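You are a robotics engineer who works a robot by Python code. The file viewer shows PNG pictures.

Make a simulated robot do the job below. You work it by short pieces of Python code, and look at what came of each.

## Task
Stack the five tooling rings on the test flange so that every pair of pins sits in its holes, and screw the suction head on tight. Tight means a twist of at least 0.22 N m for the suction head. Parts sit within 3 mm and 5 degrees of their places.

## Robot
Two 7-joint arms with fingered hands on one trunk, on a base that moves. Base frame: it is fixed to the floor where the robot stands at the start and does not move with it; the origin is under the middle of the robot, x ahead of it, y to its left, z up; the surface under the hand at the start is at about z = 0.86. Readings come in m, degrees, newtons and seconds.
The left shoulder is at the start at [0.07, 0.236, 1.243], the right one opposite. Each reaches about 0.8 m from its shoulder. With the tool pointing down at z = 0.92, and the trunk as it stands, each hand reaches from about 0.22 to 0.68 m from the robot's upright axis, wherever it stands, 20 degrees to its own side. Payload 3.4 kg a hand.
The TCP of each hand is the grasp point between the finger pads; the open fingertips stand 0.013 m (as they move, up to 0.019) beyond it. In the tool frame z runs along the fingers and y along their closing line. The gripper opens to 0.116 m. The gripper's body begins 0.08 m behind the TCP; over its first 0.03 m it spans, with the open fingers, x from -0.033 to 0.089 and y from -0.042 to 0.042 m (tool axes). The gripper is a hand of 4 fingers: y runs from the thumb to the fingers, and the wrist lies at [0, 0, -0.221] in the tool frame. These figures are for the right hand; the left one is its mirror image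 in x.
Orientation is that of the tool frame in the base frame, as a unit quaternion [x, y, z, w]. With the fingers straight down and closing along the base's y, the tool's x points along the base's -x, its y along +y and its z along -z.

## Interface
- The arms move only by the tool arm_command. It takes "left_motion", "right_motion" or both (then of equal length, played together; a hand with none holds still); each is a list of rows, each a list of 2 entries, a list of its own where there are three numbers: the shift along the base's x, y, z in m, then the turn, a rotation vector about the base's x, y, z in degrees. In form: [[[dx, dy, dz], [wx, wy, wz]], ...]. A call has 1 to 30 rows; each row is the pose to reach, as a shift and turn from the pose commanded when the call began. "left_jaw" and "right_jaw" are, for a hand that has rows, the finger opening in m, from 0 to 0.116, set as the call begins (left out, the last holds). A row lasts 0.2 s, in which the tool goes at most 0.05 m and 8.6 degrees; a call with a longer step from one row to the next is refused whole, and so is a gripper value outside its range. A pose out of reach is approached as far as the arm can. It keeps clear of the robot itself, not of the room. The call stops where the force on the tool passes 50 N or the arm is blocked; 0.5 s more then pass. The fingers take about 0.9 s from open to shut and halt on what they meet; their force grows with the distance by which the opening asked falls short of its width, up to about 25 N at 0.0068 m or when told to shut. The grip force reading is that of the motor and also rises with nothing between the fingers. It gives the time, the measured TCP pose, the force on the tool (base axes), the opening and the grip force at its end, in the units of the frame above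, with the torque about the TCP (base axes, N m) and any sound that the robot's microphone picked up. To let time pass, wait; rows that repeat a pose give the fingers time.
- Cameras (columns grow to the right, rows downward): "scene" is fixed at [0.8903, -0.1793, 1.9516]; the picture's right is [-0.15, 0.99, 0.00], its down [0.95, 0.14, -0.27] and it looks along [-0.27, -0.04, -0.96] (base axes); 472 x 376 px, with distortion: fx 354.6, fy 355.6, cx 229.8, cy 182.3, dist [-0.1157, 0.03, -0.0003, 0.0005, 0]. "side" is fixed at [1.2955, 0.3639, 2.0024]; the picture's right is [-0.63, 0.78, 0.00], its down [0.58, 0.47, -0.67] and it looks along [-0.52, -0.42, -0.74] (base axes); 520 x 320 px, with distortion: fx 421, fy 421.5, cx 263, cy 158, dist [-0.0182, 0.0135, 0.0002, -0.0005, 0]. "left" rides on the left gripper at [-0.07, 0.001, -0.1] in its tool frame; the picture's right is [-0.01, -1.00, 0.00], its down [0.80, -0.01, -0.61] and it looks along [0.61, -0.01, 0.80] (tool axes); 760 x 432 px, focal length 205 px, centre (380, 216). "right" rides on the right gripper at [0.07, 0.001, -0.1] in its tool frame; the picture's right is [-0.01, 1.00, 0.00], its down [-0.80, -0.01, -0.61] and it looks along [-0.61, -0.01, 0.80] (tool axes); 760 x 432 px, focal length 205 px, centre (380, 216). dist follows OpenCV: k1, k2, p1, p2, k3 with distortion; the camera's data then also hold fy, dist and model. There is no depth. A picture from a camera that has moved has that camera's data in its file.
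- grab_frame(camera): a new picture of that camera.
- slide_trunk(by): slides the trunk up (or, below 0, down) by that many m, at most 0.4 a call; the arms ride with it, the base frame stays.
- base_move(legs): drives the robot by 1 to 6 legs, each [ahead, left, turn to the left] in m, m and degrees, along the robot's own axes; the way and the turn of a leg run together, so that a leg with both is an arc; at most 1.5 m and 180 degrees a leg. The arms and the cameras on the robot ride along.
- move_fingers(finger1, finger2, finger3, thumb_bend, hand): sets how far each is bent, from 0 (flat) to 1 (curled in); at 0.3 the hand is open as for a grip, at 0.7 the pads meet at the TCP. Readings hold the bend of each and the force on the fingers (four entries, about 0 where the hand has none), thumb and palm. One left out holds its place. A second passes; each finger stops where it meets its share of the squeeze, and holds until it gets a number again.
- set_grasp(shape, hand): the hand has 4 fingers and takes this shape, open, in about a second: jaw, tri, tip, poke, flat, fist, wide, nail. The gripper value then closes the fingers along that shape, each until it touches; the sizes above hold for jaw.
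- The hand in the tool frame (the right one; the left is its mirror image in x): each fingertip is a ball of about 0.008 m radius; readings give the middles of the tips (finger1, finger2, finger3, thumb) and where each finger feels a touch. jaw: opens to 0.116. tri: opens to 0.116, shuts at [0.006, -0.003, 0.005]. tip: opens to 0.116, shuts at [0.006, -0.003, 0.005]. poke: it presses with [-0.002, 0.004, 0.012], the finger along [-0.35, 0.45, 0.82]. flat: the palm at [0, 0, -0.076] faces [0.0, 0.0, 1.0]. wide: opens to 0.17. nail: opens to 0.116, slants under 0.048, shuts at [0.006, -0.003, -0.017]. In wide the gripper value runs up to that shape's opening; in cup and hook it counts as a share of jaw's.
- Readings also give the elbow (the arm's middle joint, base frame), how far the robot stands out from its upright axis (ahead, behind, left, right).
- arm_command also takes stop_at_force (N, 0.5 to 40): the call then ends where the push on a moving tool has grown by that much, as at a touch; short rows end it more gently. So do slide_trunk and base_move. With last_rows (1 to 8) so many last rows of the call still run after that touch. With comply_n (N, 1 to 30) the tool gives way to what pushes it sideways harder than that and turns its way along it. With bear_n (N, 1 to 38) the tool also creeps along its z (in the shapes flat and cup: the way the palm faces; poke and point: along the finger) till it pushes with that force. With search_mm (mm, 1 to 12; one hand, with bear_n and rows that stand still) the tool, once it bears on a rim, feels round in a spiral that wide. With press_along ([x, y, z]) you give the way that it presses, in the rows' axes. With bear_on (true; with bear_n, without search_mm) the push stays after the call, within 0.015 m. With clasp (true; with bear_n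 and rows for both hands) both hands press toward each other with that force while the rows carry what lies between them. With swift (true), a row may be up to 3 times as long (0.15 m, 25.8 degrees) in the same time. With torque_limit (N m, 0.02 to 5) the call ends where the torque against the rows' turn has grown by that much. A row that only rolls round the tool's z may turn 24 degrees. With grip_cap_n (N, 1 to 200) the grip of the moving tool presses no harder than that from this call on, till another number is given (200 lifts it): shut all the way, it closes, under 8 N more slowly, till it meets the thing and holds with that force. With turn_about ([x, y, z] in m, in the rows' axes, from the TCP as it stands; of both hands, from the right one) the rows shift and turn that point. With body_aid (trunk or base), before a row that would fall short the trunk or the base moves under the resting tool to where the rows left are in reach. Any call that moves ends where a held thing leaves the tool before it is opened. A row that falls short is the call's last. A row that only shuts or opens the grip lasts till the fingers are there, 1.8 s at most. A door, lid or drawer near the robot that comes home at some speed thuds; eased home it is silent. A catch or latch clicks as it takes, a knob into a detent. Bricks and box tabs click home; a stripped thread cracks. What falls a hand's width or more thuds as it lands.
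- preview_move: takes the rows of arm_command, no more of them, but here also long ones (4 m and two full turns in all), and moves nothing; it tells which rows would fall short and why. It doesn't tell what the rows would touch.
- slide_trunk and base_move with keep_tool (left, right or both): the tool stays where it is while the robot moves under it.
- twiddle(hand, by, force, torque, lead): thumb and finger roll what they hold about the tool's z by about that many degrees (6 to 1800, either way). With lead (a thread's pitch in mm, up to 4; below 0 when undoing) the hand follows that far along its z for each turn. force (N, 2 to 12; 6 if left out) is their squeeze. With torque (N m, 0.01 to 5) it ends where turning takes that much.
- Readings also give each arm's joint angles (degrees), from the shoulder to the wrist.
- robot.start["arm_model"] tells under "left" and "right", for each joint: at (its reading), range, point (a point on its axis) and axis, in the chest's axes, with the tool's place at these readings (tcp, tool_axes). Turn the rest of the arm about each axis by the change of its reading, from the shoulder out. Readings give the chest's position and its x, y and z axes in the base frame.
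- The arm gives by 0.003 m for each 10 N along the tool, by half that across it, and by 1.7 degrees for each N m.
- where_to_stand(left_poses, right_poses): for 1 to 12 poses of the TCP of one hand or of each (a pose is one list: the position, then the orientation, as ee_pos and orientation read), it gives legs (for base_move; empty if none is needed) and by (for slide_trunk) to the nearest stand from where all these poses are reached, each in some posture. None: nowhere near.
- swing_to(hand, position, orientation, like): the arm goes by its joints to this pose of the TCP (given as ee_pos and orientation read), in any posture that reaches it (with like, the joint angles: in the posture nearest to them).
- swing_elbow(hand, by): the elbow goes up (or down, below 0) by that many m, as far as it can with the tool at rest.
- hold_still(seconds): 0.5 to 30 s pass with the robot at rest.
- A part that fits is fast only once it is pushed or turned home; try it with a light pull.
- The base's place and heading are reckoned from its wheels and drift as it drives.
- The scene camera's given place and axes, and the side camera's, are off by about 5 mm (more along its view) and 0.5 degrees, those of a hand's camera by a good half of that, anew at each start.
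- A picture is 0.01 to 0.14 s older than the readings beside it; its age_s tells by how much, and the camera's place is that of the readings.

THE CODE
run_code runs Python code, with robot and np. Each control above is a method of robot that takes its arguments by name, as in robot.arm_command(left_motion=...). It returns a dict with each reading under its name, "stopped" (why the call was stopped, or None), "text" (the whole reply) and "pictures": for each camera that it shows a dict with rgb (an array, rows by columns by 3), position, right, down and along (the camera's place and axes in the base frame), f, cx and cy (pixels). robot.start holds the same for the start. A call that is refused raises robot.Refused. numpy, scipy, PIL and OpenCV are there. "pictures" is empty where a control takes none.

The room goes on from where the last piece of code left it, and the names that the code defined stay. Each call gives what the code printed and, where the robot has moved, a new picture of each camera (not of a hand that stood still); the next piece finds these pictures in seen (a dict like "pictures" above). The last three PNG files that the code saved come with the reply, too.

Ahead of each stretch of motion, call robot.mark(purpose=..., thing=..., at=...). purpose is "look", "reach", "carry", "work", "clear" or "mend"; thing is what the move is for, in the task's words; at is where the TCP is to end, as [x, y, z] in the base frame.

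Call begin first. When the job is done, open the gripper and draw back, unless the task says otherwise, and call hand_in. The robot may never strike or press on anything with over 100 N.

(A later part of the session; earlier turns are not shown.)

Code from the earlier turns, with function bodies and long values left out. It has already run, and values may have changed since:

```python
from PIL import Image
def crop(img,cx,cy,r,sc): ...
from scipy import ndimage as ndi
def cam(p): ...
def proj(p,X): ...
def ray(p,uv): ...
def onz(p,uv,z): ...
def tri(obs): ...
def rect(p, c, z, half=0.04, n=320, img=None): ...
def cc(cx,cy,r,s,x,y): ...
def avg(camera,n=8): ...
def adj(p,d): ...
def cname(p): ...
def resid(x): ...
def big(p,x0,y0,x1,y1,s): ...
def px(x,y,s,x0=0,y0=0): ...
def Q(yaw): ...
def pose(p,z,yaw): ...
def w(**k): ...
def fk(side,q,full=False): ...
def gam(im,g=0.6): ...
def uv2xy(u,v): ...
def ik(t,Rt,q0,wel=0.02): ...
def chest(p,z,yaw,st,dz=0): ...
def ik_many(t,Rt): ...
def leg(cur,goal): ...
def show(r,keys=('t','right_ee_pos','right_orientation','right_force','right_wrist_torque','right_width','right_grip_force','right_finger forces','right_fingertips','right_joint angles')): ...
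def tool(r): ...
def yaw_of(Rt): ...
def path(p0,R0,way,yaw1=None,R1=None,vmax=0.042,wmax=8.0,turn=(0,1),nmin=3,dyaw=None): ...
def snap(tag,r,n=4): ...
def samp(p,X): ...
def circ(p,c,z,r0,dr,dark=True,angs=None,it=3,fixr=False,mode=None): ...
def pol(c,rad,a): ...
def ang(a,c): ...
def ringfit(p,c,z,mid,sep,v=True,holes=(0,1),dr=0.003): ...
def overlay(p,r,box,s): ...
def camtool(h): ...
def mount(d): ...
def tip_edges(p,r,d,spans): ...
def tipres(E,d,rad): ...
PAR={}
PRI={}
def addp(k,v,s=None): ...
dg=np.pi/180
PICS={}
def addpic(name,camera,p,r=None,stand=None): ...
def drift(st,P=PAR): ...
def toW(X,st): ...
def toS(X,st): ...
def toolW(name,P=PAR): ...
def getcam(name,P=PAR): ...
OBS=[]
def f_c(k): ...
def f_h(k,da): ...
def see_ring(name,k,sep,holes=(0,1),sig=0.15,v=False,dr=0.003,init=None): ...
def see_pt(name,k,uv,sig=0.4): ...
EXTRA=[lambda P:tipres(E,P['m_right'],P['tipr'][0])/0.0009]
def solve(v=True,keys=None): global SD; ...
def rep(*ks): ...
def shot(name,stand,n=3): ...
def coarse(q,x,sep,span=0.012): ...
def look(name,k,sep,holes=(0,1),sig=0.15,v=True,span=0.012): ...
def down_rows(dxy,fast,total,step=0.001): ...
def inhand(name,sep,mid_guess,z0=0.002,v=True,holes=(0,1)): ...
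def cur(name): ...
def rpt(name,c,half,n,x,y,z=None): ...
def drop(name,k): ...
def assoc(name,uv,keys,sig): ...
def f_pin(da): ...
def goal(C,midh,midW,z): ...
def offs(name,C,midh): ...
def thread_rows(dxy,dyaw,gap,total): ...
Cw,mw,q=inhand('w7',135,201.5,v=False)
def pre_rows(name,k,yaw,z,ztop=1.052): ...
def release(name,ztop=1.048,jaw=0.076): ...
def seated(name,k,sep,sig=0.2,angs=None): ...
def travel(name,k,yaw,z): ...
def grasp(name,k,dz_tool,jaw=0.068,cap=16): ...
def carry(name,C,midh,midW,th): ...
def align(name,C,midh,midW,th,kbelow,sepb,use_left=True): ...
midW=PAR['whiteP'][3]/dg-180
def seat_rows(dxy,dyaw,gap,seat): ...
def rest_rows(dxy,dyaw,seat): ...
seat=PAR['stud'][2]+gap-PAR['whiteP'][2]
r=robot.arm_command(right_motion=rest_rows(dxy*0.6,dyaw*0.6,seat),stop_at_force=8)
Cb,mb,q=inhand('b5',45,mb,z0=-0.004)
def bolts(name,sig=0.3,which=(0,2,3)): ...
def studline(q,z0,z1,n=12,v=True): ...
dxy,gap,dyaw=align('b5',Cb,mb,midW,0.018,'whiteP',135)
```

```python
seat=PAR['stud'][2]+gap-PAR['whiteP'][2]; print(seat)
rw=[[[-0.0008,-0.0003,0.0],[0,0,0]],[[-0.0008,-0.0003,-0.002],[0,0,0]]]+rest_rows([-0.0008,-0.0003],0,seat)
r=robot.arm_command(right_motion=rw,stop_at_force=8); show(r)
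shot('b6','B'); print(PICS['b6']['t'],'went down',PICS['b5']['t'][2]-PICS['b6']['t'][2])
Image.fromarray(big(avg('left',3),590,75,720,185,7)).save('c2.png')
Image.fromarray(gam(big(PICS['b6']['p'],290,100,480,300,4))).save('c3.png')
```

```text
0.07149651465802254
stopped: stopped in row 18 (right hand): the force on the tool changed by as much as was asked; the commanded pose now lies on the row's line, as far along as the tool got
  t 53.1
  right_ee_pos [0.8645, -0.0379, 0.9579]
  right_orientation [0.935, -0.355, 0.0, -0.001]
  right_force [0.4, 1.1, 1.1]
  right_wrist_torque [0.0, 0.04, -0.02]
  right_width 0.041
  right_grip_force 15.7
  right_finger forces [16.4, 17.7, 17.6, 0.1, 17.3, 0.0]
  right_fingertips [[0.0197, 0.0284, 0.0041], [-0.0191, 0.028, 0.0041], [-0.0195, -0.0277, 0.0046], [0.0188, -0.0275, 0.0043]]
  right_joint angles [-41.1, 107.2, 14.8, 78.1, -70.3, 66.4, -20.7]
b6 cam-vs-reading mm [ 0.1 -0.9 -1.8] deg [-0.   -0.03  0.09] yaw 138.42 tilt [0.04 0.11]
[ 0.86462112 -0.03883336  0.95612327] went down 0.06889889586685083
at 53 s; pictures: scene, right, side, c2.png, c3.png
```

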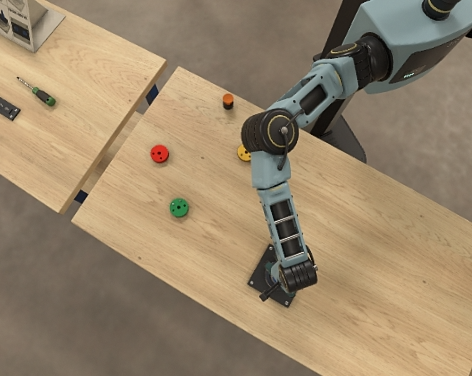

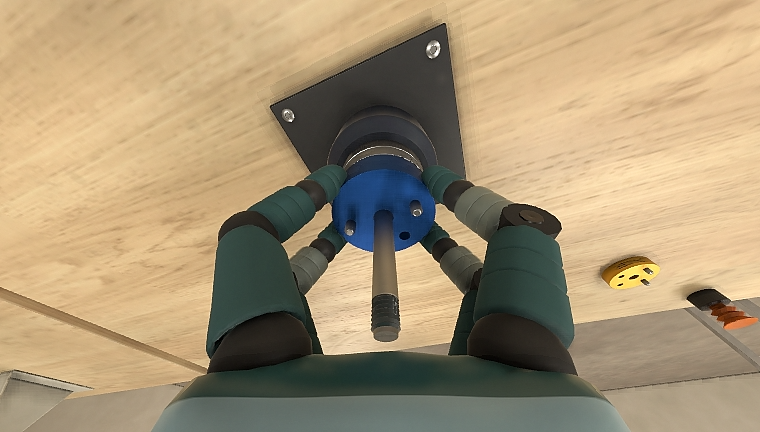

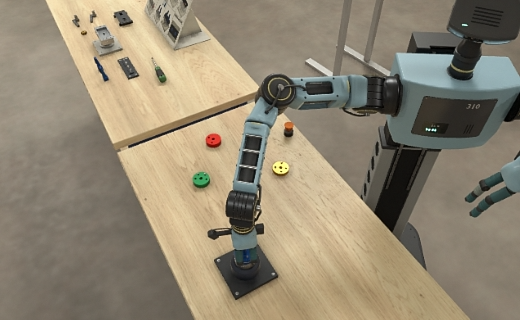

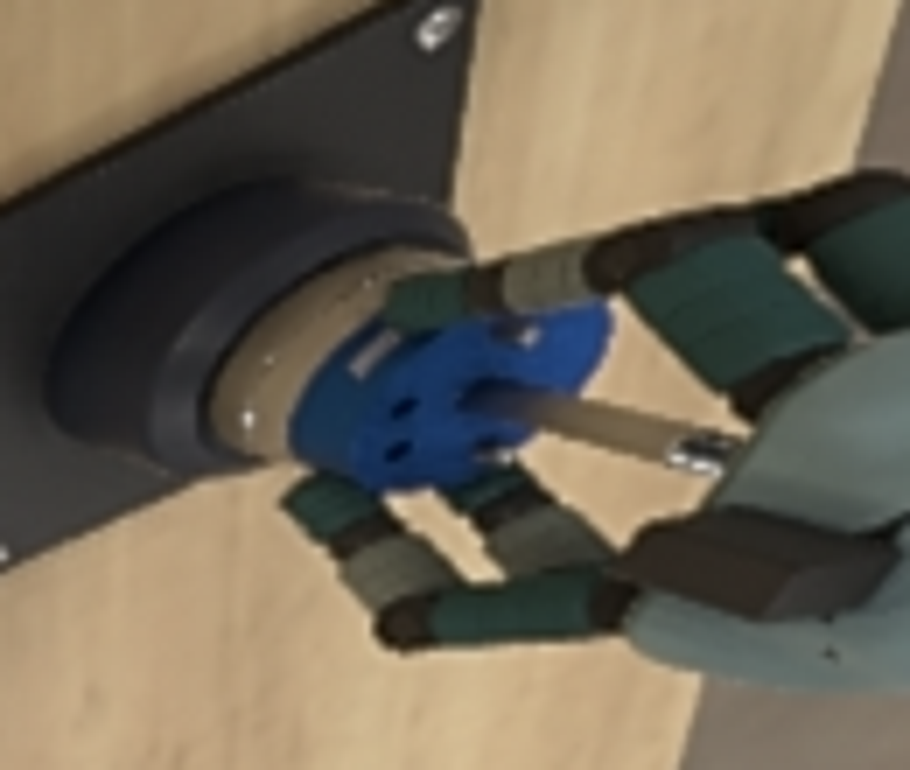

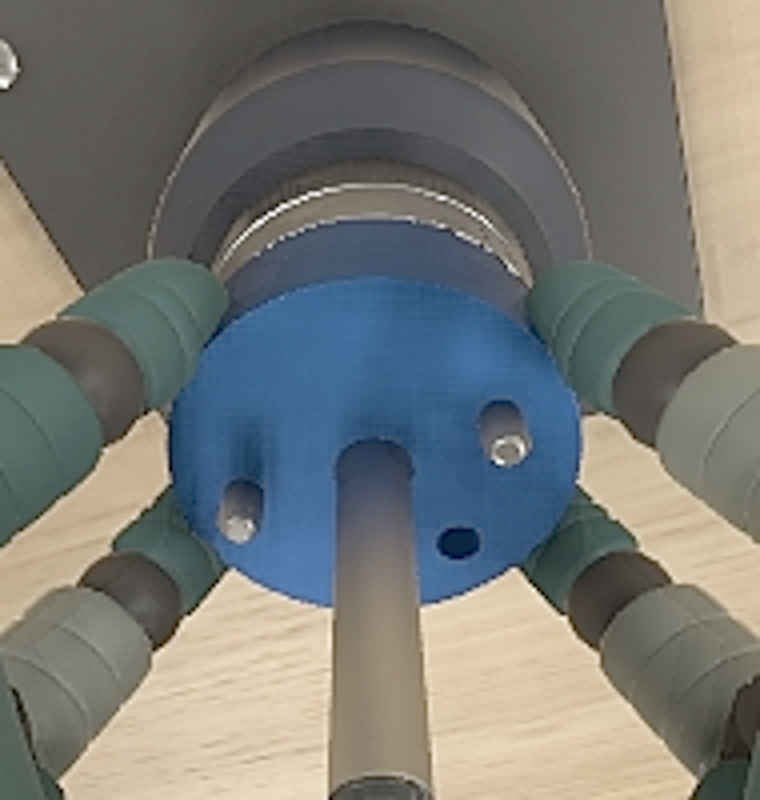

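```python
qb=getcam('b6'); c=np.array(qb['position']); a=c[:2]-PAR['stud'][:2]; a/=np.linalg.norm(a); sd=np.array([-a[1],a[0]])
zz=np.linspace(1.028,1.003,750); th=np.radians(np.linspace(-75,75,400))
X=np.stack([PAR['stud'][0]+0.0048*(np.cos(th)*a[0]+np.sin(th)*sd[0])[None,:]+0*zz[:,None],PAR['stud'][1]+0.0048*(np.cos(th)*a[1]+np.sin(th)*sd[1])[None,:]+0*zz[:,None],zz[:,None]+0*th[None,:]],-1)
v,_=samp(qb,X); Image.fromarray(np.hstack([gam(np.clip(v,0,255),0.5),gam(big(PICS['b6']['p'],365,285,405,360,10),0.5)])).save('c3.png')
robot.mark(purpose='clear',thing='blue tooling ring',at=[0.865,-0.039,1.048])
r=robot.arm_command(right_motion=release('b6'),right_jaw=0.076); show(r)
shot('b7','B')
addp('blueP',np.r_[PAR['whiteP'][:3]+[0,0,0.018],158.3*dg]); EXTRA.append(lambda P:(P['blueP'][:2]-P['stud'][:2])/0.0005)
Image.fromarray(gam(rect(getcam('b7'),PAR['blueP'],PAR['blueP'][2],0.045,720))).save('c1.png')
Image.fromarray(big(avg('left',3),590,75,720,185,7)).save('c2.png')
```

```text
stopped: None
  t 55.5
  right_ee_pos [0.865, -0.0387, 1.048]
  right_orientation [0.935, -0.355, 0.001, -0.002]
  right_force [0.4, 0.4, -0.3]
  right_wrist_torque [0.01, 0.02, 0.0]
  right_width 0.0752
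  right_grip_force 0.0
  right_finger forces [0.0, 0.0, 0.0, 0.1, 0.0, 0.1]
  right_fingertips [[0.0188, 0.0456, 0.0038], [-0.019, 0.0459, 0.0045], [-0.0184, -0.0455, 0.0052], [0.0191, -0.0455, 0.0043]]
  right_joint angles [-23.0, 106.4, 11.9, 79.6, -72.8, 80.9, -19.8]
b7 cam-vs-reading mm [-0.6  1.4 -0.7] deg [0.02 0.03 0.01] yaw 138.42 tilt [0.19 0.17]
at 55 s; pictures: scene, right, side, c3.png, c1.png, c2.png
```

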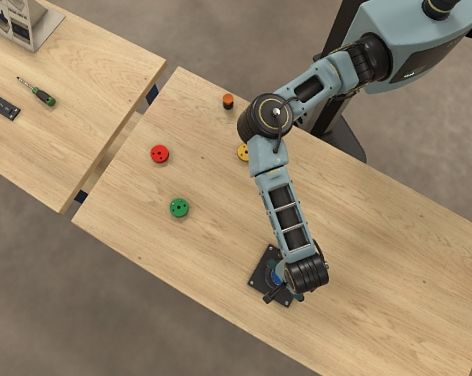

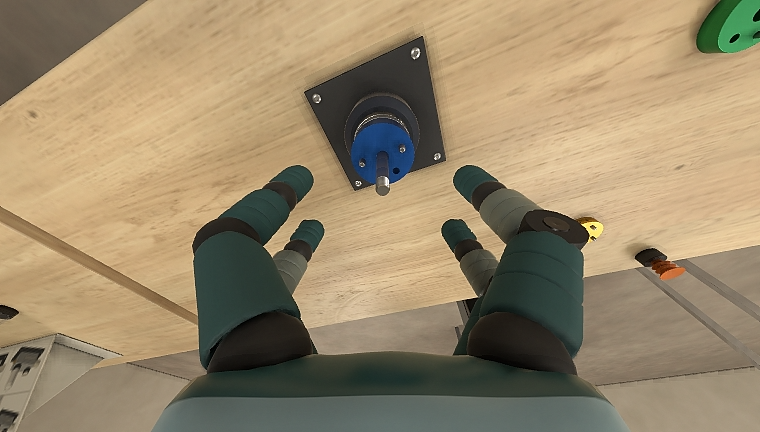

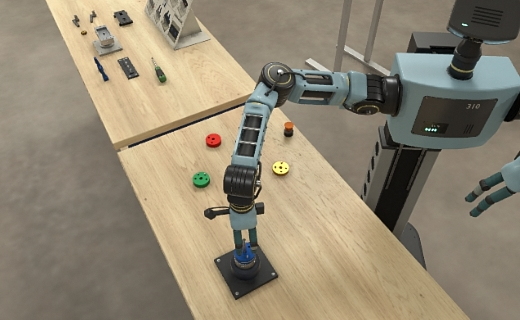

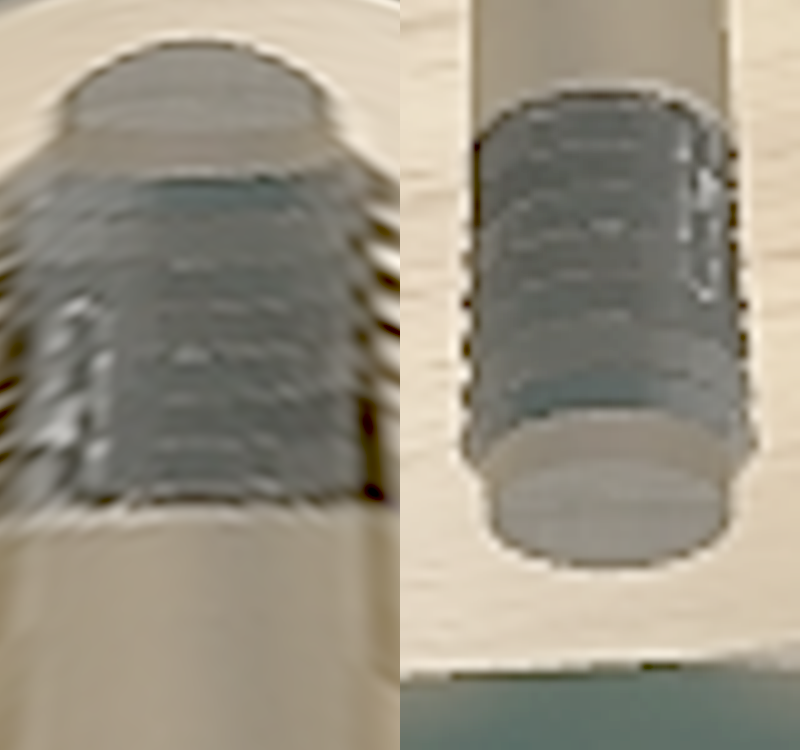

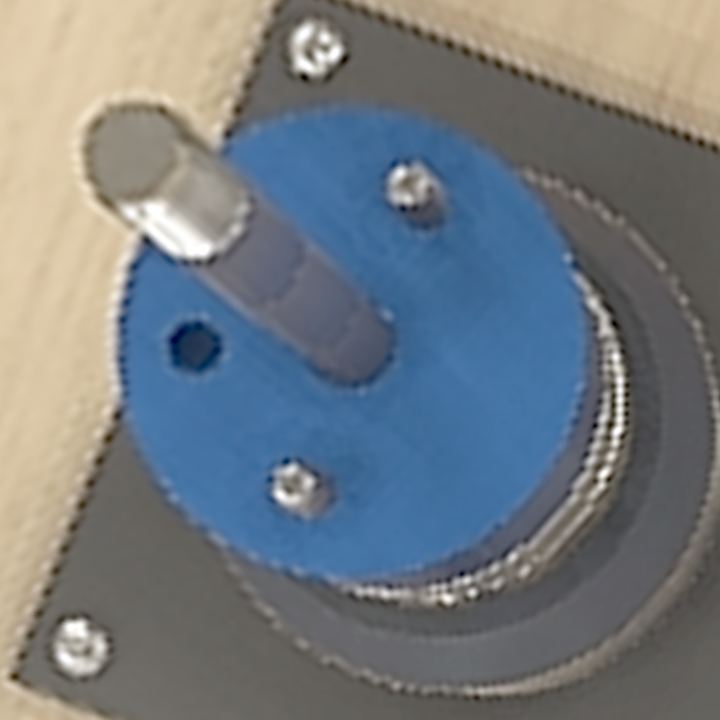

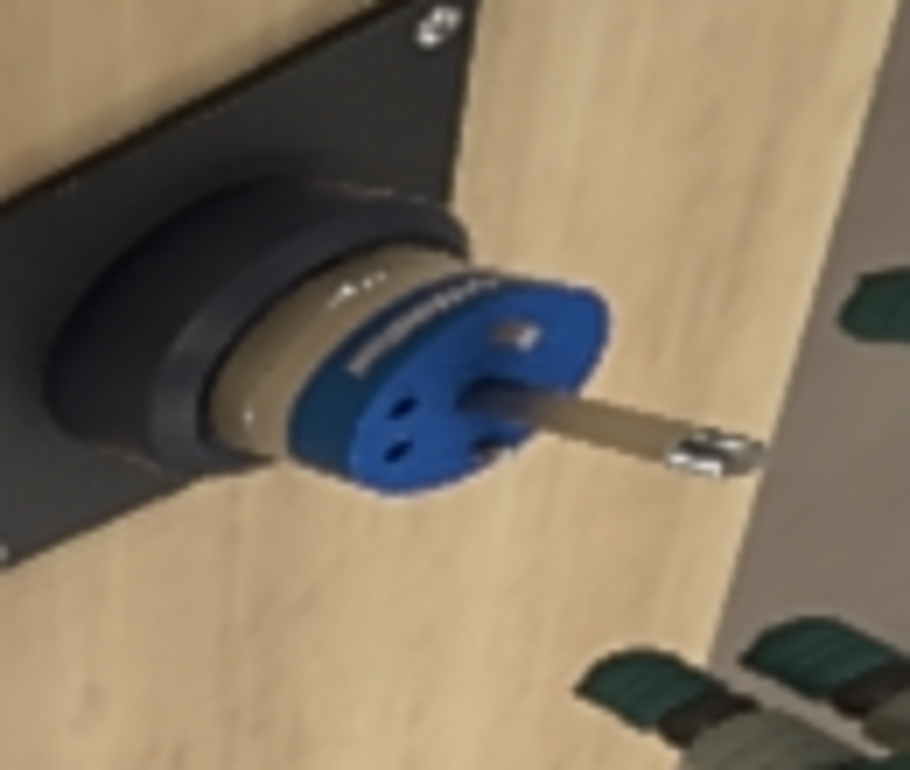

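```python
PRI['n_b7']=(np.zeros(6),np.array([.0009]*3+[.1*dg]*3))
_addpic=addpic
def addpic(name,camera,p,r=None,stand=None):
    _addpic(name,camera,p,r,stand)
    if camera in('right','left'): PRI['n_'+name]=(np.zeros(6),np.array([.0009]*3+[.1*dg]*3))
for k in PAR:
    if k[:2]=='n_': PRI[k]=(np.zeros(6),np.array([.0009]*3+[.1*dg]*3))
def f_rp(k,da): return lambda P:P[k][:3]+np.array([P['rad'][0]*np.cos(P[k][3]+np.pi+da*dg),P['rad'][0]*np.sin(P[k][3]+np.pi+da*dg),P['fpin'][0]])
def pins(name,k,sep,uvs,sig=0.3):
    q=getcam(name)
    for uv in uvs:
        d=[np.linalg.norm(proj(q,f_rp(k,da)(PAR))-np.array(uv)) for da in(-sep/2,sep/2)]
        OBS.append((name,f_rp(k,[-sep/2,sep/2][int(np.argmin(d))]),np.array(uv),sig,k+'pin'))
x=PAR['blueP'].copy(); pu=[rpt('b7',x,0.045,720,410,186),rpt('b7',x,0.045,720,295,486)]; su=rpt('b7',x,0.045,720,130,153); cu=rpt('b7',x,0.045,720,352,342); hu=rpt('b7',x,0.045,720,195,347)
pins('b7','blueP',165,pu); see_pt('b7','stud',su,0.4); see_pt('b7','blueP',cu,0.4); OBS.append(('b7',f_h('blueP',22.5),hu,0.25,'blueP'))
bolts('b7',which=range(4)); solve(); rep('stud','flange','whiteP','blueP','green','n_b7'); print(PAR['fpin'][0])
yawg=138-(PAR['blueP'][3]/dg-180-PAR['green'][3]/dg); print(yawg)
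rw,g=travel('b7','green',yawg,0.905)
pv=robot.preview_move(right_motion=rw)['text']; print(pv)
assert pv.startswith('every row')
robot.mark(purpose='reach',thing='green tooling ring',at=[float(g[0]),float(g[1]),0.875])
r=robot.arm_command(right_motion=rw); show(r)
shot('g1','B'); print(PICS['g1']['t'])
Image.fromarray(rect(getcam('g1'),PAR['green'],PAR['green'][2],0.045,720)).save('c1.png')
```

```text
bolt0 [0.2 1.3] 4.7 | bolt1 [0.4 1.1] 4.6 | bolt2 [-0.2  0.6] 4.4 | bolt3 [-0.1  1.3] 4.7 | 
rms 0.42 worst [('Sright', 'green', [2.1, -0.5]), ('Sscene', 'yellow', [-0.2, -1.4]), ('Sscene', 'red', [-0.8, 1.3]), ('Sright', 'green', [0.2, 1.1])]
stud [ 863.8  -38.7 1022.8] [] +- [1.4 1.4 0.8] []
flange [863.9 -38.6 928.5] [] +- [1.4 1.4 1. ] []
whiteP [863.7 -39.1 939.8] [338.31] +- [1.5 1.4 1.5] [0.47]
blueP [863.7 -38.9 961.6] [159.09] +- [1.5 1.4 1.4] [0.51]
green [ 706.5 -372.   876.8] [33.84] +- [1.2 1.1 0.9] [0.4]
n_b7 [ 0.2 -0.9  0.3] [-0.02  0.01  0.04] +- [0.4 0.4 0.5] [0.08 0.08 0.08]
0.006837476659915739
192.75147289040757
every row is in reach
right fingertips at the last pose, as now bent (base frame): [[0.737, -0.414, 0.902], [0.7, -0.422, 0.901], [0.68, -0.333, 0.901], [0.717, -0.324, 0.902]]
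stopped: None
  t 59.1
  right_ee_pos [0.7082, -0.372, 0.9066]
  right_orientation [0.994, 0.112, -0.002, -0.002]
  right_force [0.1, 0.4, 0.1]
  right_wrist_torque [0.02, 0.04, 0.01]
  right_width 0.0751
  right_grip_force 0.1
  right_finger forces [0.0, 0.0, 0.1, 0.0, 0.0, 0.0]
  right_fingertips [[0.0188, 0.0456, 0.0038], [-0.019, 0.0459, 0.0045], [-0.0184, -0.0455, 0.0052], [0.0191, -0.0455, 0.0043]]
  right_joint angles [-47.9, 52.7, 67.9, 64.2, -117.4, 91.1, -125.9]
g1 cam-vs-reading mm [-0.2 -0.  -1.9] deg [-0.14  0.1   0.04] yaw -167.14 tilt [-0.25  0.2 ]
[ 0.70797589 -0.37201716  0.90470849]
at 59 s; pictures: scene, right, side, c1.png
```

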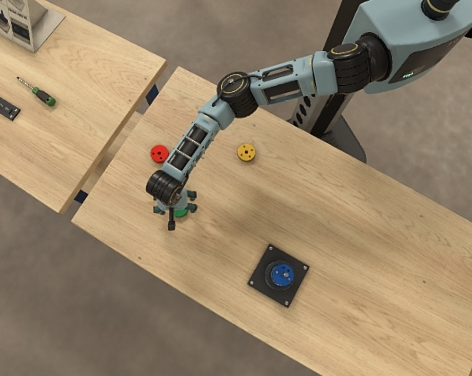

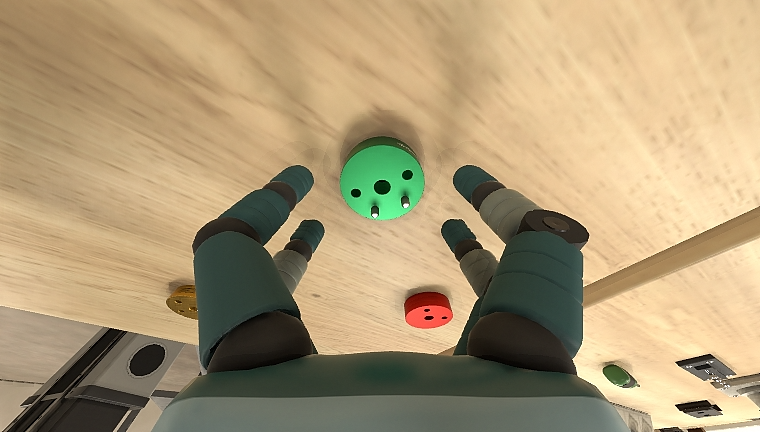

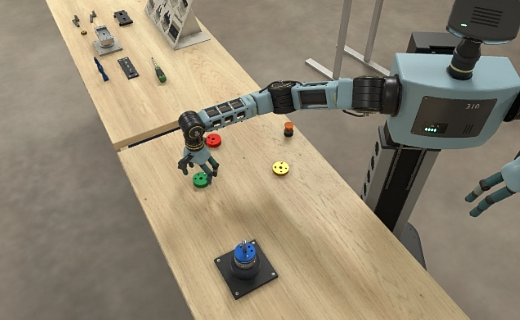

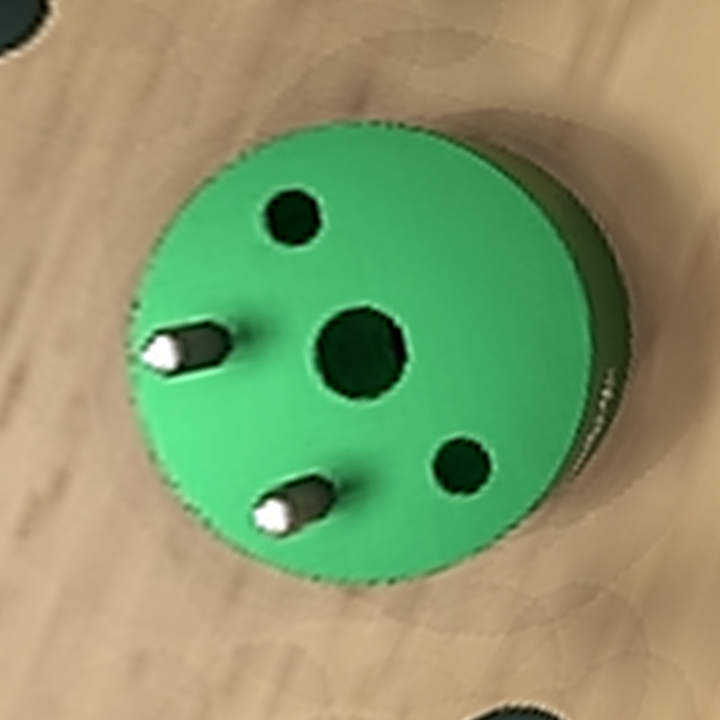

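```python
look('g1','green',165); look('g1','red',105,sig=0.3); solve(); rep('green','red','n_g1','m_right','rad')
t,Rt=toolW('g1'); print('ring in tool',(Rt.T@(PAR['green'][:3]-t)*1000).round(1))
assert np.linalg.norm((PAR['green'][:3]-t)[:2])<0.005
r=grasp('g1','green',-0.0015); show(r); print(r.get('right_touch'))
shot('g2','B'); Cg,mg,q=inhand('g2',165,(PAR['green'][3]/dg-192.9)%360,z0=-0.0015)
def thick(q,C):
    """thickness of the held ring from the side band that faces the camera"""
    c=q['position']; a=c[:2]-C[:2]; D=np.linalg.norm(a); a/=D
    s=np.linspace(0.024,0.040,321); X=np.c_[C[0]+a[0]*s,C[1]+a[1]*s,np.full(321,C[2])]
    v,_=samp(q,X); g=ndi.gaussian_filter1d(np.linalg.norm(np.gradient(v,axis=0),axis=1),3)
    from scipy.signal import find_peaks
    pk,_=find_peaks(g,prominence=0.15*g.max()); H=c[2]-C[2]
    return [(round(s[i]*1000,2),round(H*(s[i]-0.029)/(D-s[i])*1000,1)) for i in pk]
print('green',thick(q,Cg))
for n,sep,m_,z0 in [('b3',45,20.2,-0.004),('w7',135,201.5,0.002)]:
    C_,_,q_=inhand(n,sep,m_,z0=z0,v=False); print(n,thick(q_,C_))
```

```text
g1 green coarse shift mm [0.2 0.7] 0.0
   hole 0 ang -48.13 rad 18.96 r 3.60 e 0.04
   hole 1 ang 116.52 rad 18.95 r 3.55 e 0.05
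  centre [ 0.7066 -0.3712  0.8768] r 5.79 e 0.06 mid 34.19 rad 18.96
g1 red coarse shift mm [0.2 1.2] 0.0
   hole 0 ang -76.92 rad 19.01 r 3.16 e 0.14
   hole 1 ang 27.71 rad 18.65 r 3.45 e 0.13
  centre [ 0.5417 -0.4678  0.8772] r 5.53 e 0.29 mid -24.60 rad 18.83
rms 0.42 worst [('Sright', 'green', [2.2, -0.5]), ('Sscene', 'yellow', [-0.2, -1.4]), ('Sscene', 'red', [-0.8, 1.3]), ('Sside', 'green', [1.1, 0.7])]
green [ 706.4 -372.1  876.7] [34.04] +- [1.1 1.  0.9] [0.27]
red [ 541.  -469.   877.1] [-24.55] +- [1.  0.9 0.9] [0.41]
n_g1 [ 0.2 -0.5  0.5] [-0.   -0.01 -0.01] +- [0.6 0.6 0.5] [0.1  0.09 0.07]
m_right [ 0.2 -4.   5.5] [-0.23  0.21 -0.49] +- [0.3 0.2 0.7] [0.07 0.07 0.09]
rad [19.1] [] +- [0.1] []
ring in tool [ 0.5 -0.3 28.5]
shift [ 0.0003  0.0004 -0.03  ]
None [0.7092, -0.3735, 0.8768] [0.0, 0.7, -0.6] [0.1, 0.0, 0.1, 0.0, 0.0, 0.1]
stopped: None
  t 61.9
  right_ee_pos [0.7079, -0.3724, 0.8759]
  right_orientation [0.994, 0.112, -0.002, -0.002]
  right_force [0.0, 0.5, -0.1]
  right_wrist_torque [-0.01, 0.04, -0.02]
  right_width 0.0426
  right_grip_force 15.7
  right_finger forces [13.1, 12.9, 12.4, 0.1, 12.8, 0.0]
  right_fingertips [[0.0186, 0.0281, 0.0035], [-0.0193, 0.0288, 0.0046], [-0.019, -0.0284, 0.0038], [0.0186, -0.0278, 0.004]]
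  right_joint angles [-45.3, 52.6, 62.6, 60.6, -117.1, 86.6, -126.9]
[[0.0156, 0.0229, 0.0046], [-0.0159, 0.0239, 0.0041], [-0.0161, -0.0242, 0.0044], [0.0159, -0.0234, 0.0044]]
g2 cam-vs-reading mm [ 0.   0.9 -1.3] deg [-0.09 -0.02  0.11] yaw -167.14 tilt [-0.25  0.2 ]
   hole 0 ang 118.78 rad 19.25 r 3.68 e 0.04
   hole 1 ang -76.10 rad 19.20 r 3.63 e 0.06
  centre [0.001  0.     0.0015] r 5.91 e 0.04 mid 201.34 rad 19.23
  in hand (fwd,left,up) mm [ 0.48 -0.    2.2 ] mid 201.34
green [(np.float64(28.9), np.float64(-0.2)), (np.float64(35.8), np.float64(18.3))]
b3 [(np.float64(26.6), np.float64(-5.0)), (np.float64(29.25), np.float64(0.6)), (np.float64(36.55), np.float64(20.3))]
w7 [(np.float64(28.0), np.float64(-2.2)), (np.float64(33.8), np.float64(12.2))]
at 62 s; pictures: scene, right, side
```

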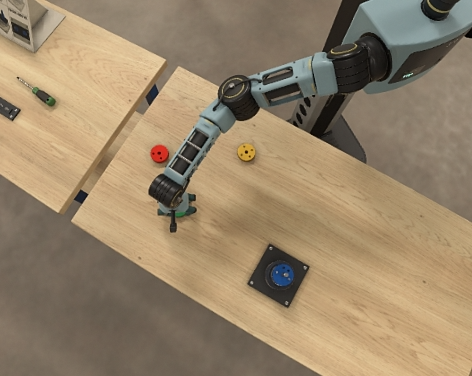

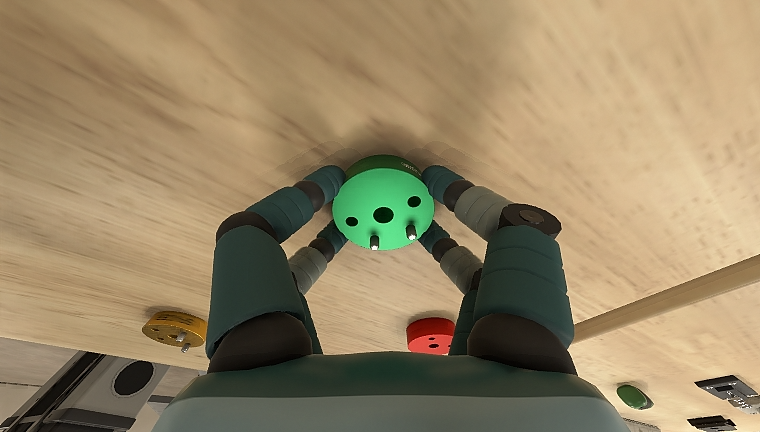

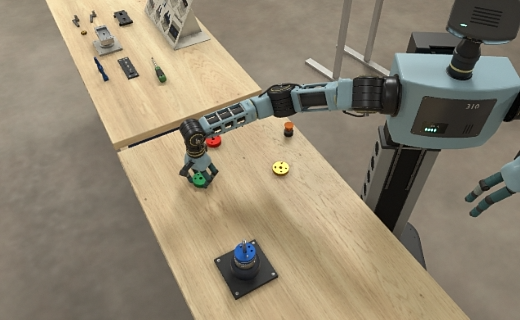

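```python
def carry(name,C,midh,midW,th,gap=0.006):
    p0,R0=cur(name); z=PAR['stud'][2]+gap+th-C[2]
    g,Rg=goal(C,midh,midW,z)
    d=g[:2]-p0[:2]; u=d/np.linalg.norm(d)
    way=[p0+[0,0,0.02],[*(p0[:2]+0.35*d),p0[2]+0.68*(z+0.024-p0[2])],[*(g[:2]-0.07*u),z+0.024],[*(g[:2]-0.012*u),z+0.020],g+[0,0,0.011]]
    rw=[[[0,0,0.003],[0,0,0]]]+path(p0,R0,way,R1=Rg,turn=(0.06,0.93),vmax=0.04,wmax=8.4)
    e=rw[-1]
    rw+=[[[e[0][0],e[0][1],e[0][2]-a],e[1]] for a in(0.007,0.011)]
    pv=robot.preview_move(right_motion=rw)['text']; print(len(rw),pv); assert pv.startswith('every row')
    return rw,g
def align(name,C,midh,midW,th,kbelow,sepb=None,zl=(0.975,0.995)):
    bolts(name); solve(v=False)
    dxy,ztop,mid,tilt=offs(name,C,midh); print('right cam: shift mm',(dxy*1000).round(2),'gap mm',round((ztop-th-PAR['stud'][2])*1000,1),'turn',round((midW-mid+180)%360-180,2),'tilt',tilt.round(2))
    addpic('L'+name,'left',avg('left',4),None,'B'); ql=getcam('L'+name)
    side,o=studline(ql,zl[0],zl[1],8,v=False)
    X=np.r_[PAR['stud'][:2]-dxy,ztop]
    c,rr,e,_=circ(ql,X+[0.001,0.001,0],ztop,0.005,0.004)
    print('left cam: ring along',side[:2].round(2),round(((c[:2]-PAR['stud'][:2])@side[:2]-np.median(o[:,1]))*1000,2),'(r %.1f e %.2f, stud sd %.2f)'%(rr*1000,e,o[:,1].std()*1000),' right cam:',round(-dxy@side[:2]*1000,2))
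    return dxy@drift('B')[0][:2,:2],ztop-th-PAR['stud'][2],(midW-mid+180)%360-180
midW=PAR['blueP'][3]/dg+180-0.3
rw,g=carry('g2',Cg,mg,midW,0.018)
robot.mark(purpose='carry',thing='green tooling ring',at=[float(g[0]),float(g[1]),0.976])
r=robot.arm_command(right_motion=rw); show(r)
shot('g3','B'); Cg,mg,q=inhand('g3',165,mg,z0=-0.0025)
dxy,gap,dyaw=align('g3',Cg,mg,midW,0.018,'blueP',zl=(0.985,1.002))
Image.fromarray(big(PICS['g3']['p'],290,40,480,260,4)).save('c3.png')
Image.fromarray(big(PICS['Lg3']['p'],630,90,760,200,7)).save('c2.png')
```

```text
17 every row is in reach
right fingertips at the last pose, as now bent (base frame): [[0.861, -0.073, 1.042], [0.833, -0.048, 1.042], [0.871, -0.007, 1.042], [0.899, -0.032, 1.042]]
stopped: None
  t 66.7
  right_ee_pos [0.8655, -0.0405, 1.0458]
  right_orientation [0.933, -0.361, 0.0, 0.001]
  right_force [-0.3, 0.2, -1.8]
  right_wrist_torque [-0.05, -0.03, -0.01]
  right_width 0.0419
  right_grip_force 16.1
  right_finger forces [15.3, 15.5, 15.7, 0.0, 15.1, 0.1]
  right_fingertips [[0.0186, 0.0281, 0.0035], [-0.0193, 0.0288, 0.0046], [-0.019, -0.0284, 0.0038], [0.0185, -0.027, 0.0036]]
  right_joint angles [-42.6, 98.2, 40.6, 79.5, -83.9, 88.7, -17.5]
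g3 cam-vs-reading mm [-0.2 -0.2 -0.5] deg [ 0.03 -0.04  0.09] yaw 137.69 tilt [-0.04 -0.11]
   hole 0 ang 119.44 rad 19.15 r 3.44 e 0.05
   hole 1 ang -75.80 rad 18.95 r 3.50 e 0.07
  centre [ 0.0001 -0.      0.0025] r 5.75 e 0.06 mid 201.82 rad 19.05
  in hand (fwd,left,up) mm [0.19 0.   2.34] mid 201.82
bolt0 [ 0.7 -0.9] 4.8 | bolt2 [ 0.4 -1.6] 4.1 | bolt3 [ 0.5 -1. ] 4.6 | 
right cam: shift mm [-0.19  1.38] gap mm 7.5 turn -0.65 tilt [-0.01 -0.04]
left cam: ring along [0.92 0.4 ] -0.1 (r 5.0 e 0.25, stud sd 0.04)  right cam: -0.38
at 67 s; pictures: scene, right, side, c3.png, c2.png
```

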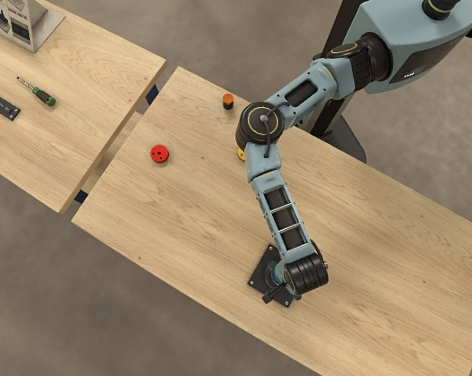

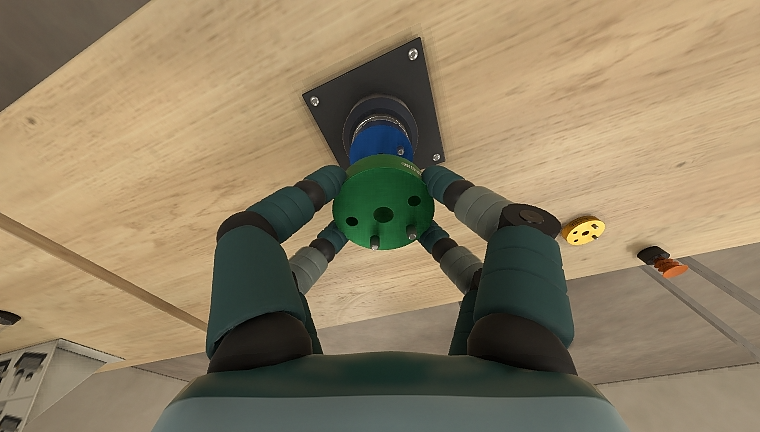

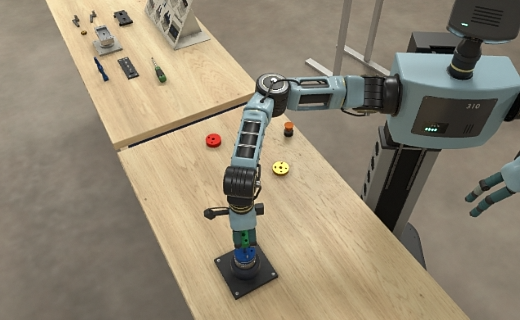

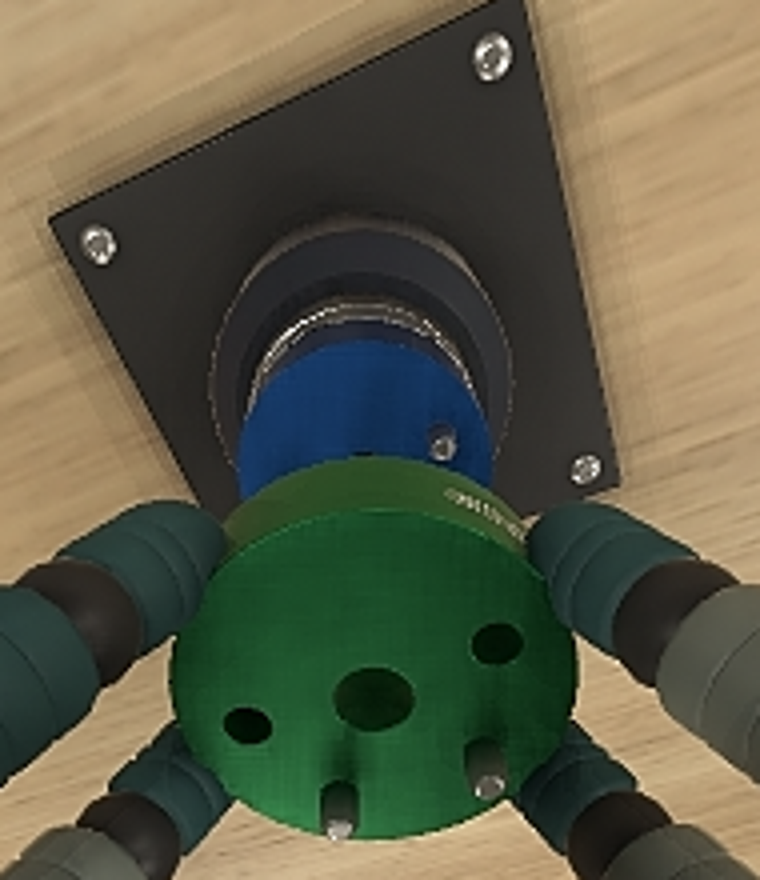

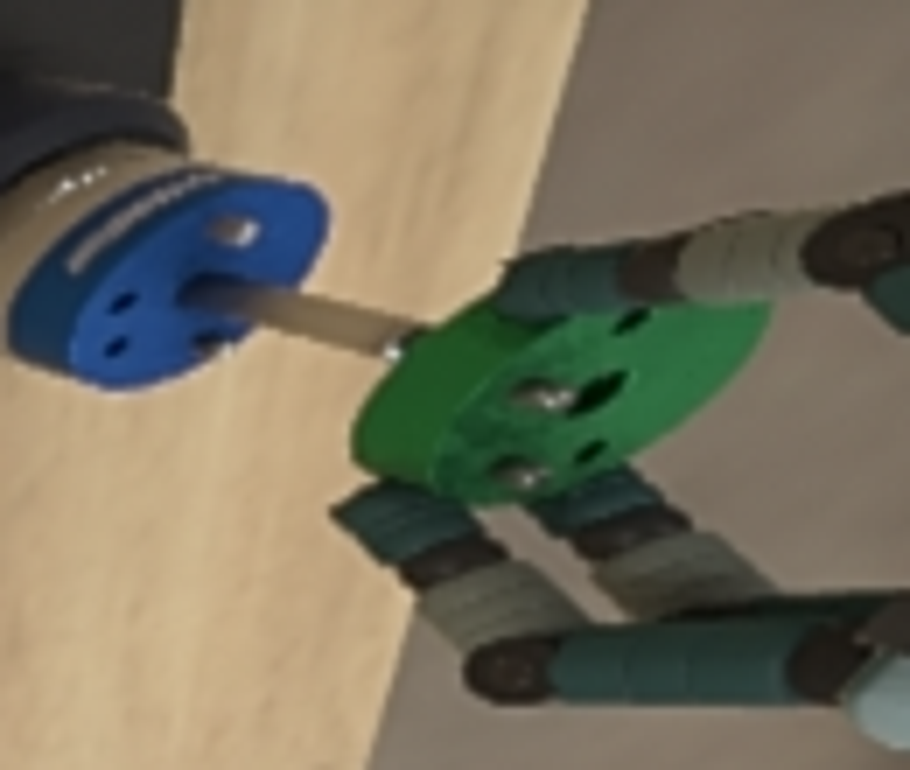

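```python
def seat_rows(dxy,dyaw,gap,seat):
    zs=[0.0015,max(0.003,gap-0.003),gap,gap+0.004,gap+0.008,gap+0.011,gap+0.014]
    while zs[-1]<seat-0.0125: zs.append(min(zs[-1]+0.01,seat-0.012))
    zs+=[seat+a for a in(-0.009,-0.007,-0.005,-0.003,-0.0015,-0.0003,0.0007,0.0015,0.0022) if seat+a>zs[-1]+0.0005]
    return [[[float(dxy[0]),float(dxy[1]),-float(z)],[0,0,float(dyaw)]] for z in zs]
seat=PAR['stud'][2]+gap-0.9605; print(seat)
r=robot.arm_command(right_motion=seat_rows(dxy+[-0.0004,-0.0001],dyaw,gap,seat),stop_at_force=8); show(r)
shot('g4','B'); print(PICS['g4']['t'],'went down',PICS['g3']['t'][2]-PICS['g4']['t'][2])
Image.fromarray(big(avg('left',3),590,75,720,185,7)).save('c2.png')
Image.fromarray(gam(big(PICS['g4']['p'],290,100,480,320,4))).save('c3.png')
```

```text
0.06963308092950815
stopped: None
  t 72.0
  right_ee_pos [0.866, -0.0383, 0.9774]
  right_orientation [0.929, -0.369, 0.001, 0.0]
  right_force [0.8, -0.1, 5.3]
  right_wrist_torque [-0.01, 0.0, 0.0]
  right_width 0.0411
  right_grip_force 16.0
  right_finger forces [16.2, 16.0, 15.9, 0.0, 16.6, 0.0]
  right_fingertips [[0.0186, 0.0281, 0.0035], [-0.0193, 0.0288, 0.0046], [-0.019, -0.0284, 0.0038], [0.0185, -0.027, 0.0036]]
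  right_joint angles [-50.4, 100.1, 35.3, 78.7, -80.6, 76.0, -16.8]
g4 cam-vs-reading mm [-1.2  1.2 -0.7] deg [ 0.01 -0.05  0.12] yaw 136.67 tilt [ 0.11 -0.04]
[ 0.8648288  -0.0370608   0.97673648] went down 0.06860156382760418
at 72 s; pictures: scene, right, side, c2.png, c3.png
```

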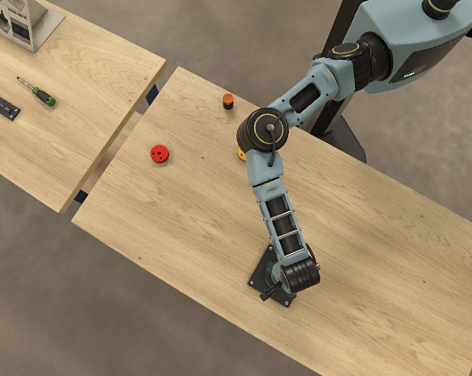

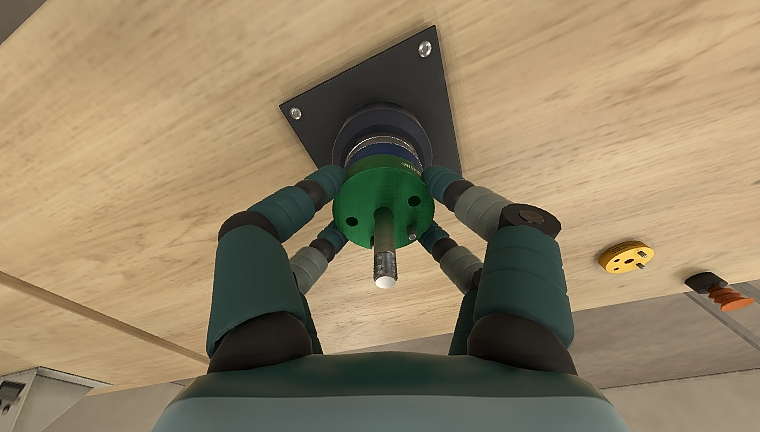

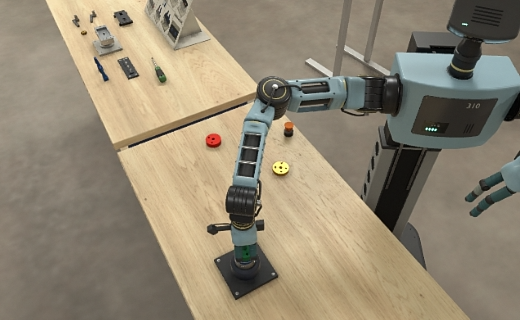

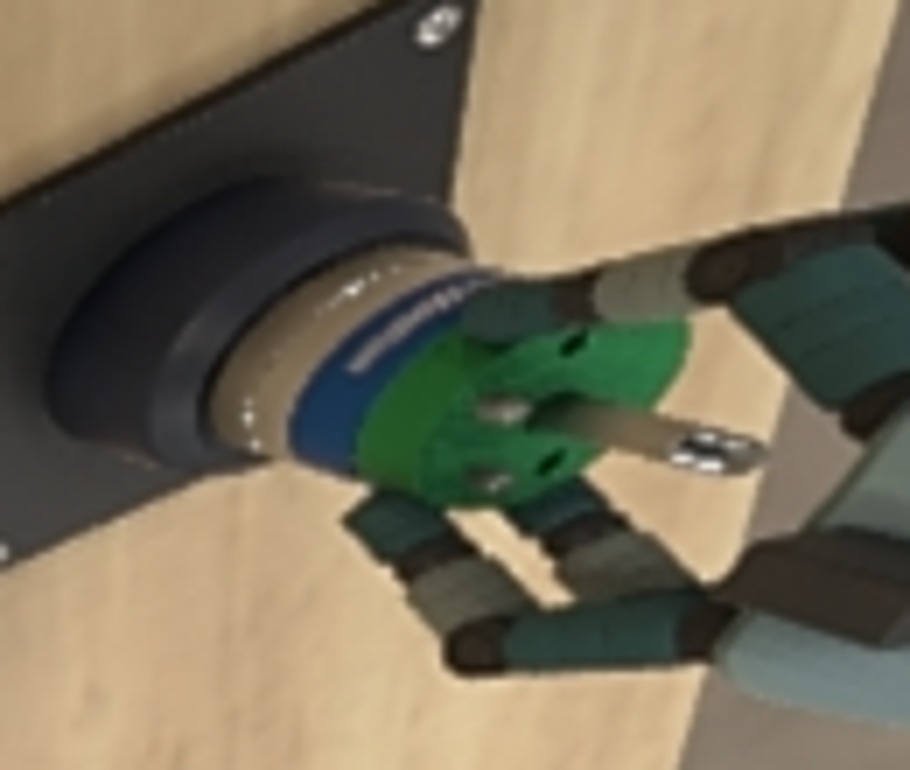

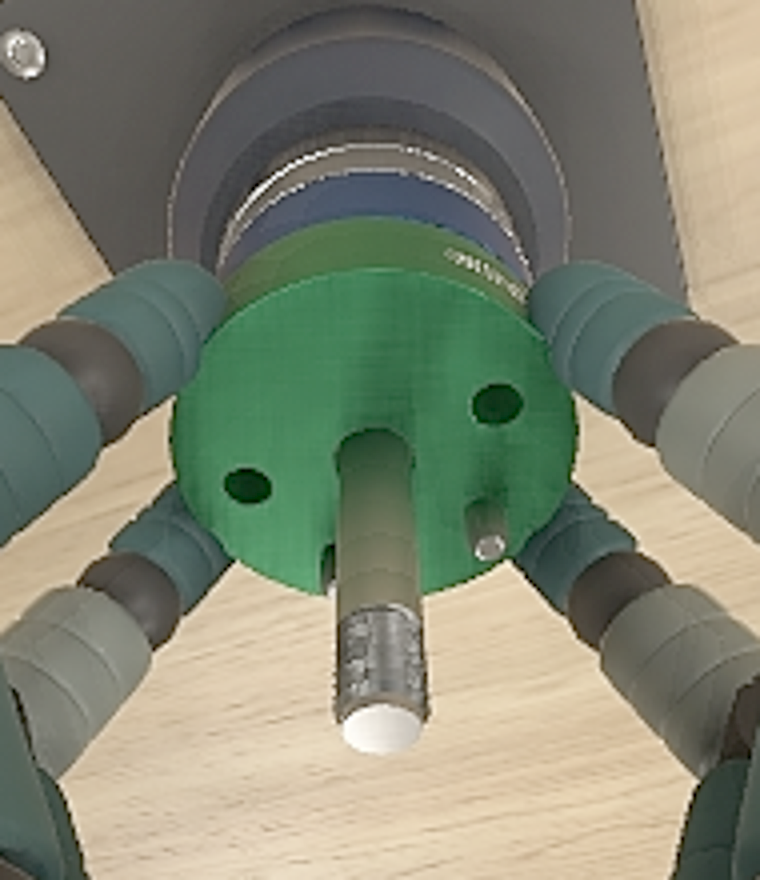

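```python
robot.mark(purpose='clear',thing='green tooling ring',at=[0.865,-0.038,1.048])
r=robot.arm_command(right_motion=release('g4'),right_jaw=0.076); print(r['stopped'],r['right_ee_pos'],r['right_force'])
shot('g5','B')
addp('greenP',np.r_[PAR['stud'][:2],0.9785,338.5*dg]); EXTRA.append(lambda P:(P['greenP'][:2]-P['stud'][:2])/0.0005)
bolts('g5'); solve(v=False); seated('g5','greenP',165); solve(); rep('stud','greenP','yellow')
Image.fromarray(gam(rect(getcam('g5'),PAR['greenP'],PAR['greenP'][2],0.045,600))).save('c2.png')
yawy=137.5-((PAR['greenP'][3]/dg-180)-PAR['yellow'][3]/dg); print(yawy)
rw,g=travel('g5','yellow',yawy,0.900)
pv=robot.preview_move(right_motion=rw+[[[rw[-1][0][0],rw[-1][0][1],rw[-1][0][2]-0.03],rw[-1][1]]])['text']; print(pv)
assert pv.startswith('every row') and abs(PAR['greenP'][2]-0.9785)<0.004
robot.mark(purpose='reach',thing='yellow tooling ring',at=[float(g[0]),float(g[1]),0.874])
r=robot.arm_command(right_motion=rw); show(r)
shot('y1','B'); print(PICS['y1']['t'])
Image.fromarray(rect(getcam('y1'),PAR['yellow'],PAR['yellow'][2],0.045,600)).save('c1.png')
```

```text
None [0.8647, -0.039, 1.0459] [-0.2, -0.1, 0.2]
g5 cam-vs-reading mm [-1.   0.3 -0.5] deg [-0.02  0.07  0.22] yaw 136.67 tilt [ 0.06 -0.15]
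bolt0 [-0.7 -0.3] 4.8 | bolt2 [-0.6 -0.3] 4.6 | bolt3 [-0.6 -0.3] 4.7 | 
greenP rim [2.9 5.6 0. ] 29.14 0.11 holes [(np.float64(123.6), np.float64(19.01), np.float64(0.0)), (np.float64(-71.5), np.float64(18.97), np.float64(0.01))]
rms 0.41 worst [('Sright', 'green', [2.2, -0.5]), ('Sscene', 'yellow', [-0.2, -1.4]), ('Sscene', 'red', [-0.8, 1.3]), ('Sside', 'green', [1.1, 0.7])]
stud [ 863.9  -39.  1022.7] [] +- [1.3 1.3 0.8] []
greenP [ 8.63900e+02 -3.90000e+01  6.61139e+04] [-1234.11] +- [1.40000e+00 1.40000e+00 7.89454e+04] [104.67]
yellow [ 493.1 -189.6  873.1] [80.35] +- [1.1 1.  1. ] [0.48]
1631.9592771540013
every row is in reach
right fingertips at the last pose, as now bent (base frame): [[0.523, -0.232, 0.866], [0.486, -0.24, 0.865], [0.467, -0.149, 0.865], [0.503, -0.142, 0.866]]
Traceback (most recent call last):
  File "code45", line 11, in <module>
    assert pv.startswith('every row') and abs(PAR['greenP'][2]-0.9785)<0.004
           ^^^^^^^^^^^^^^^^^^^^^^^^^^^^^^^^^^^^^^^^^^^^^^^^^^^^^^^^^^^^^^^^^
AssertionError
at 75 s; pictures: scene, right, side, c2.png
```

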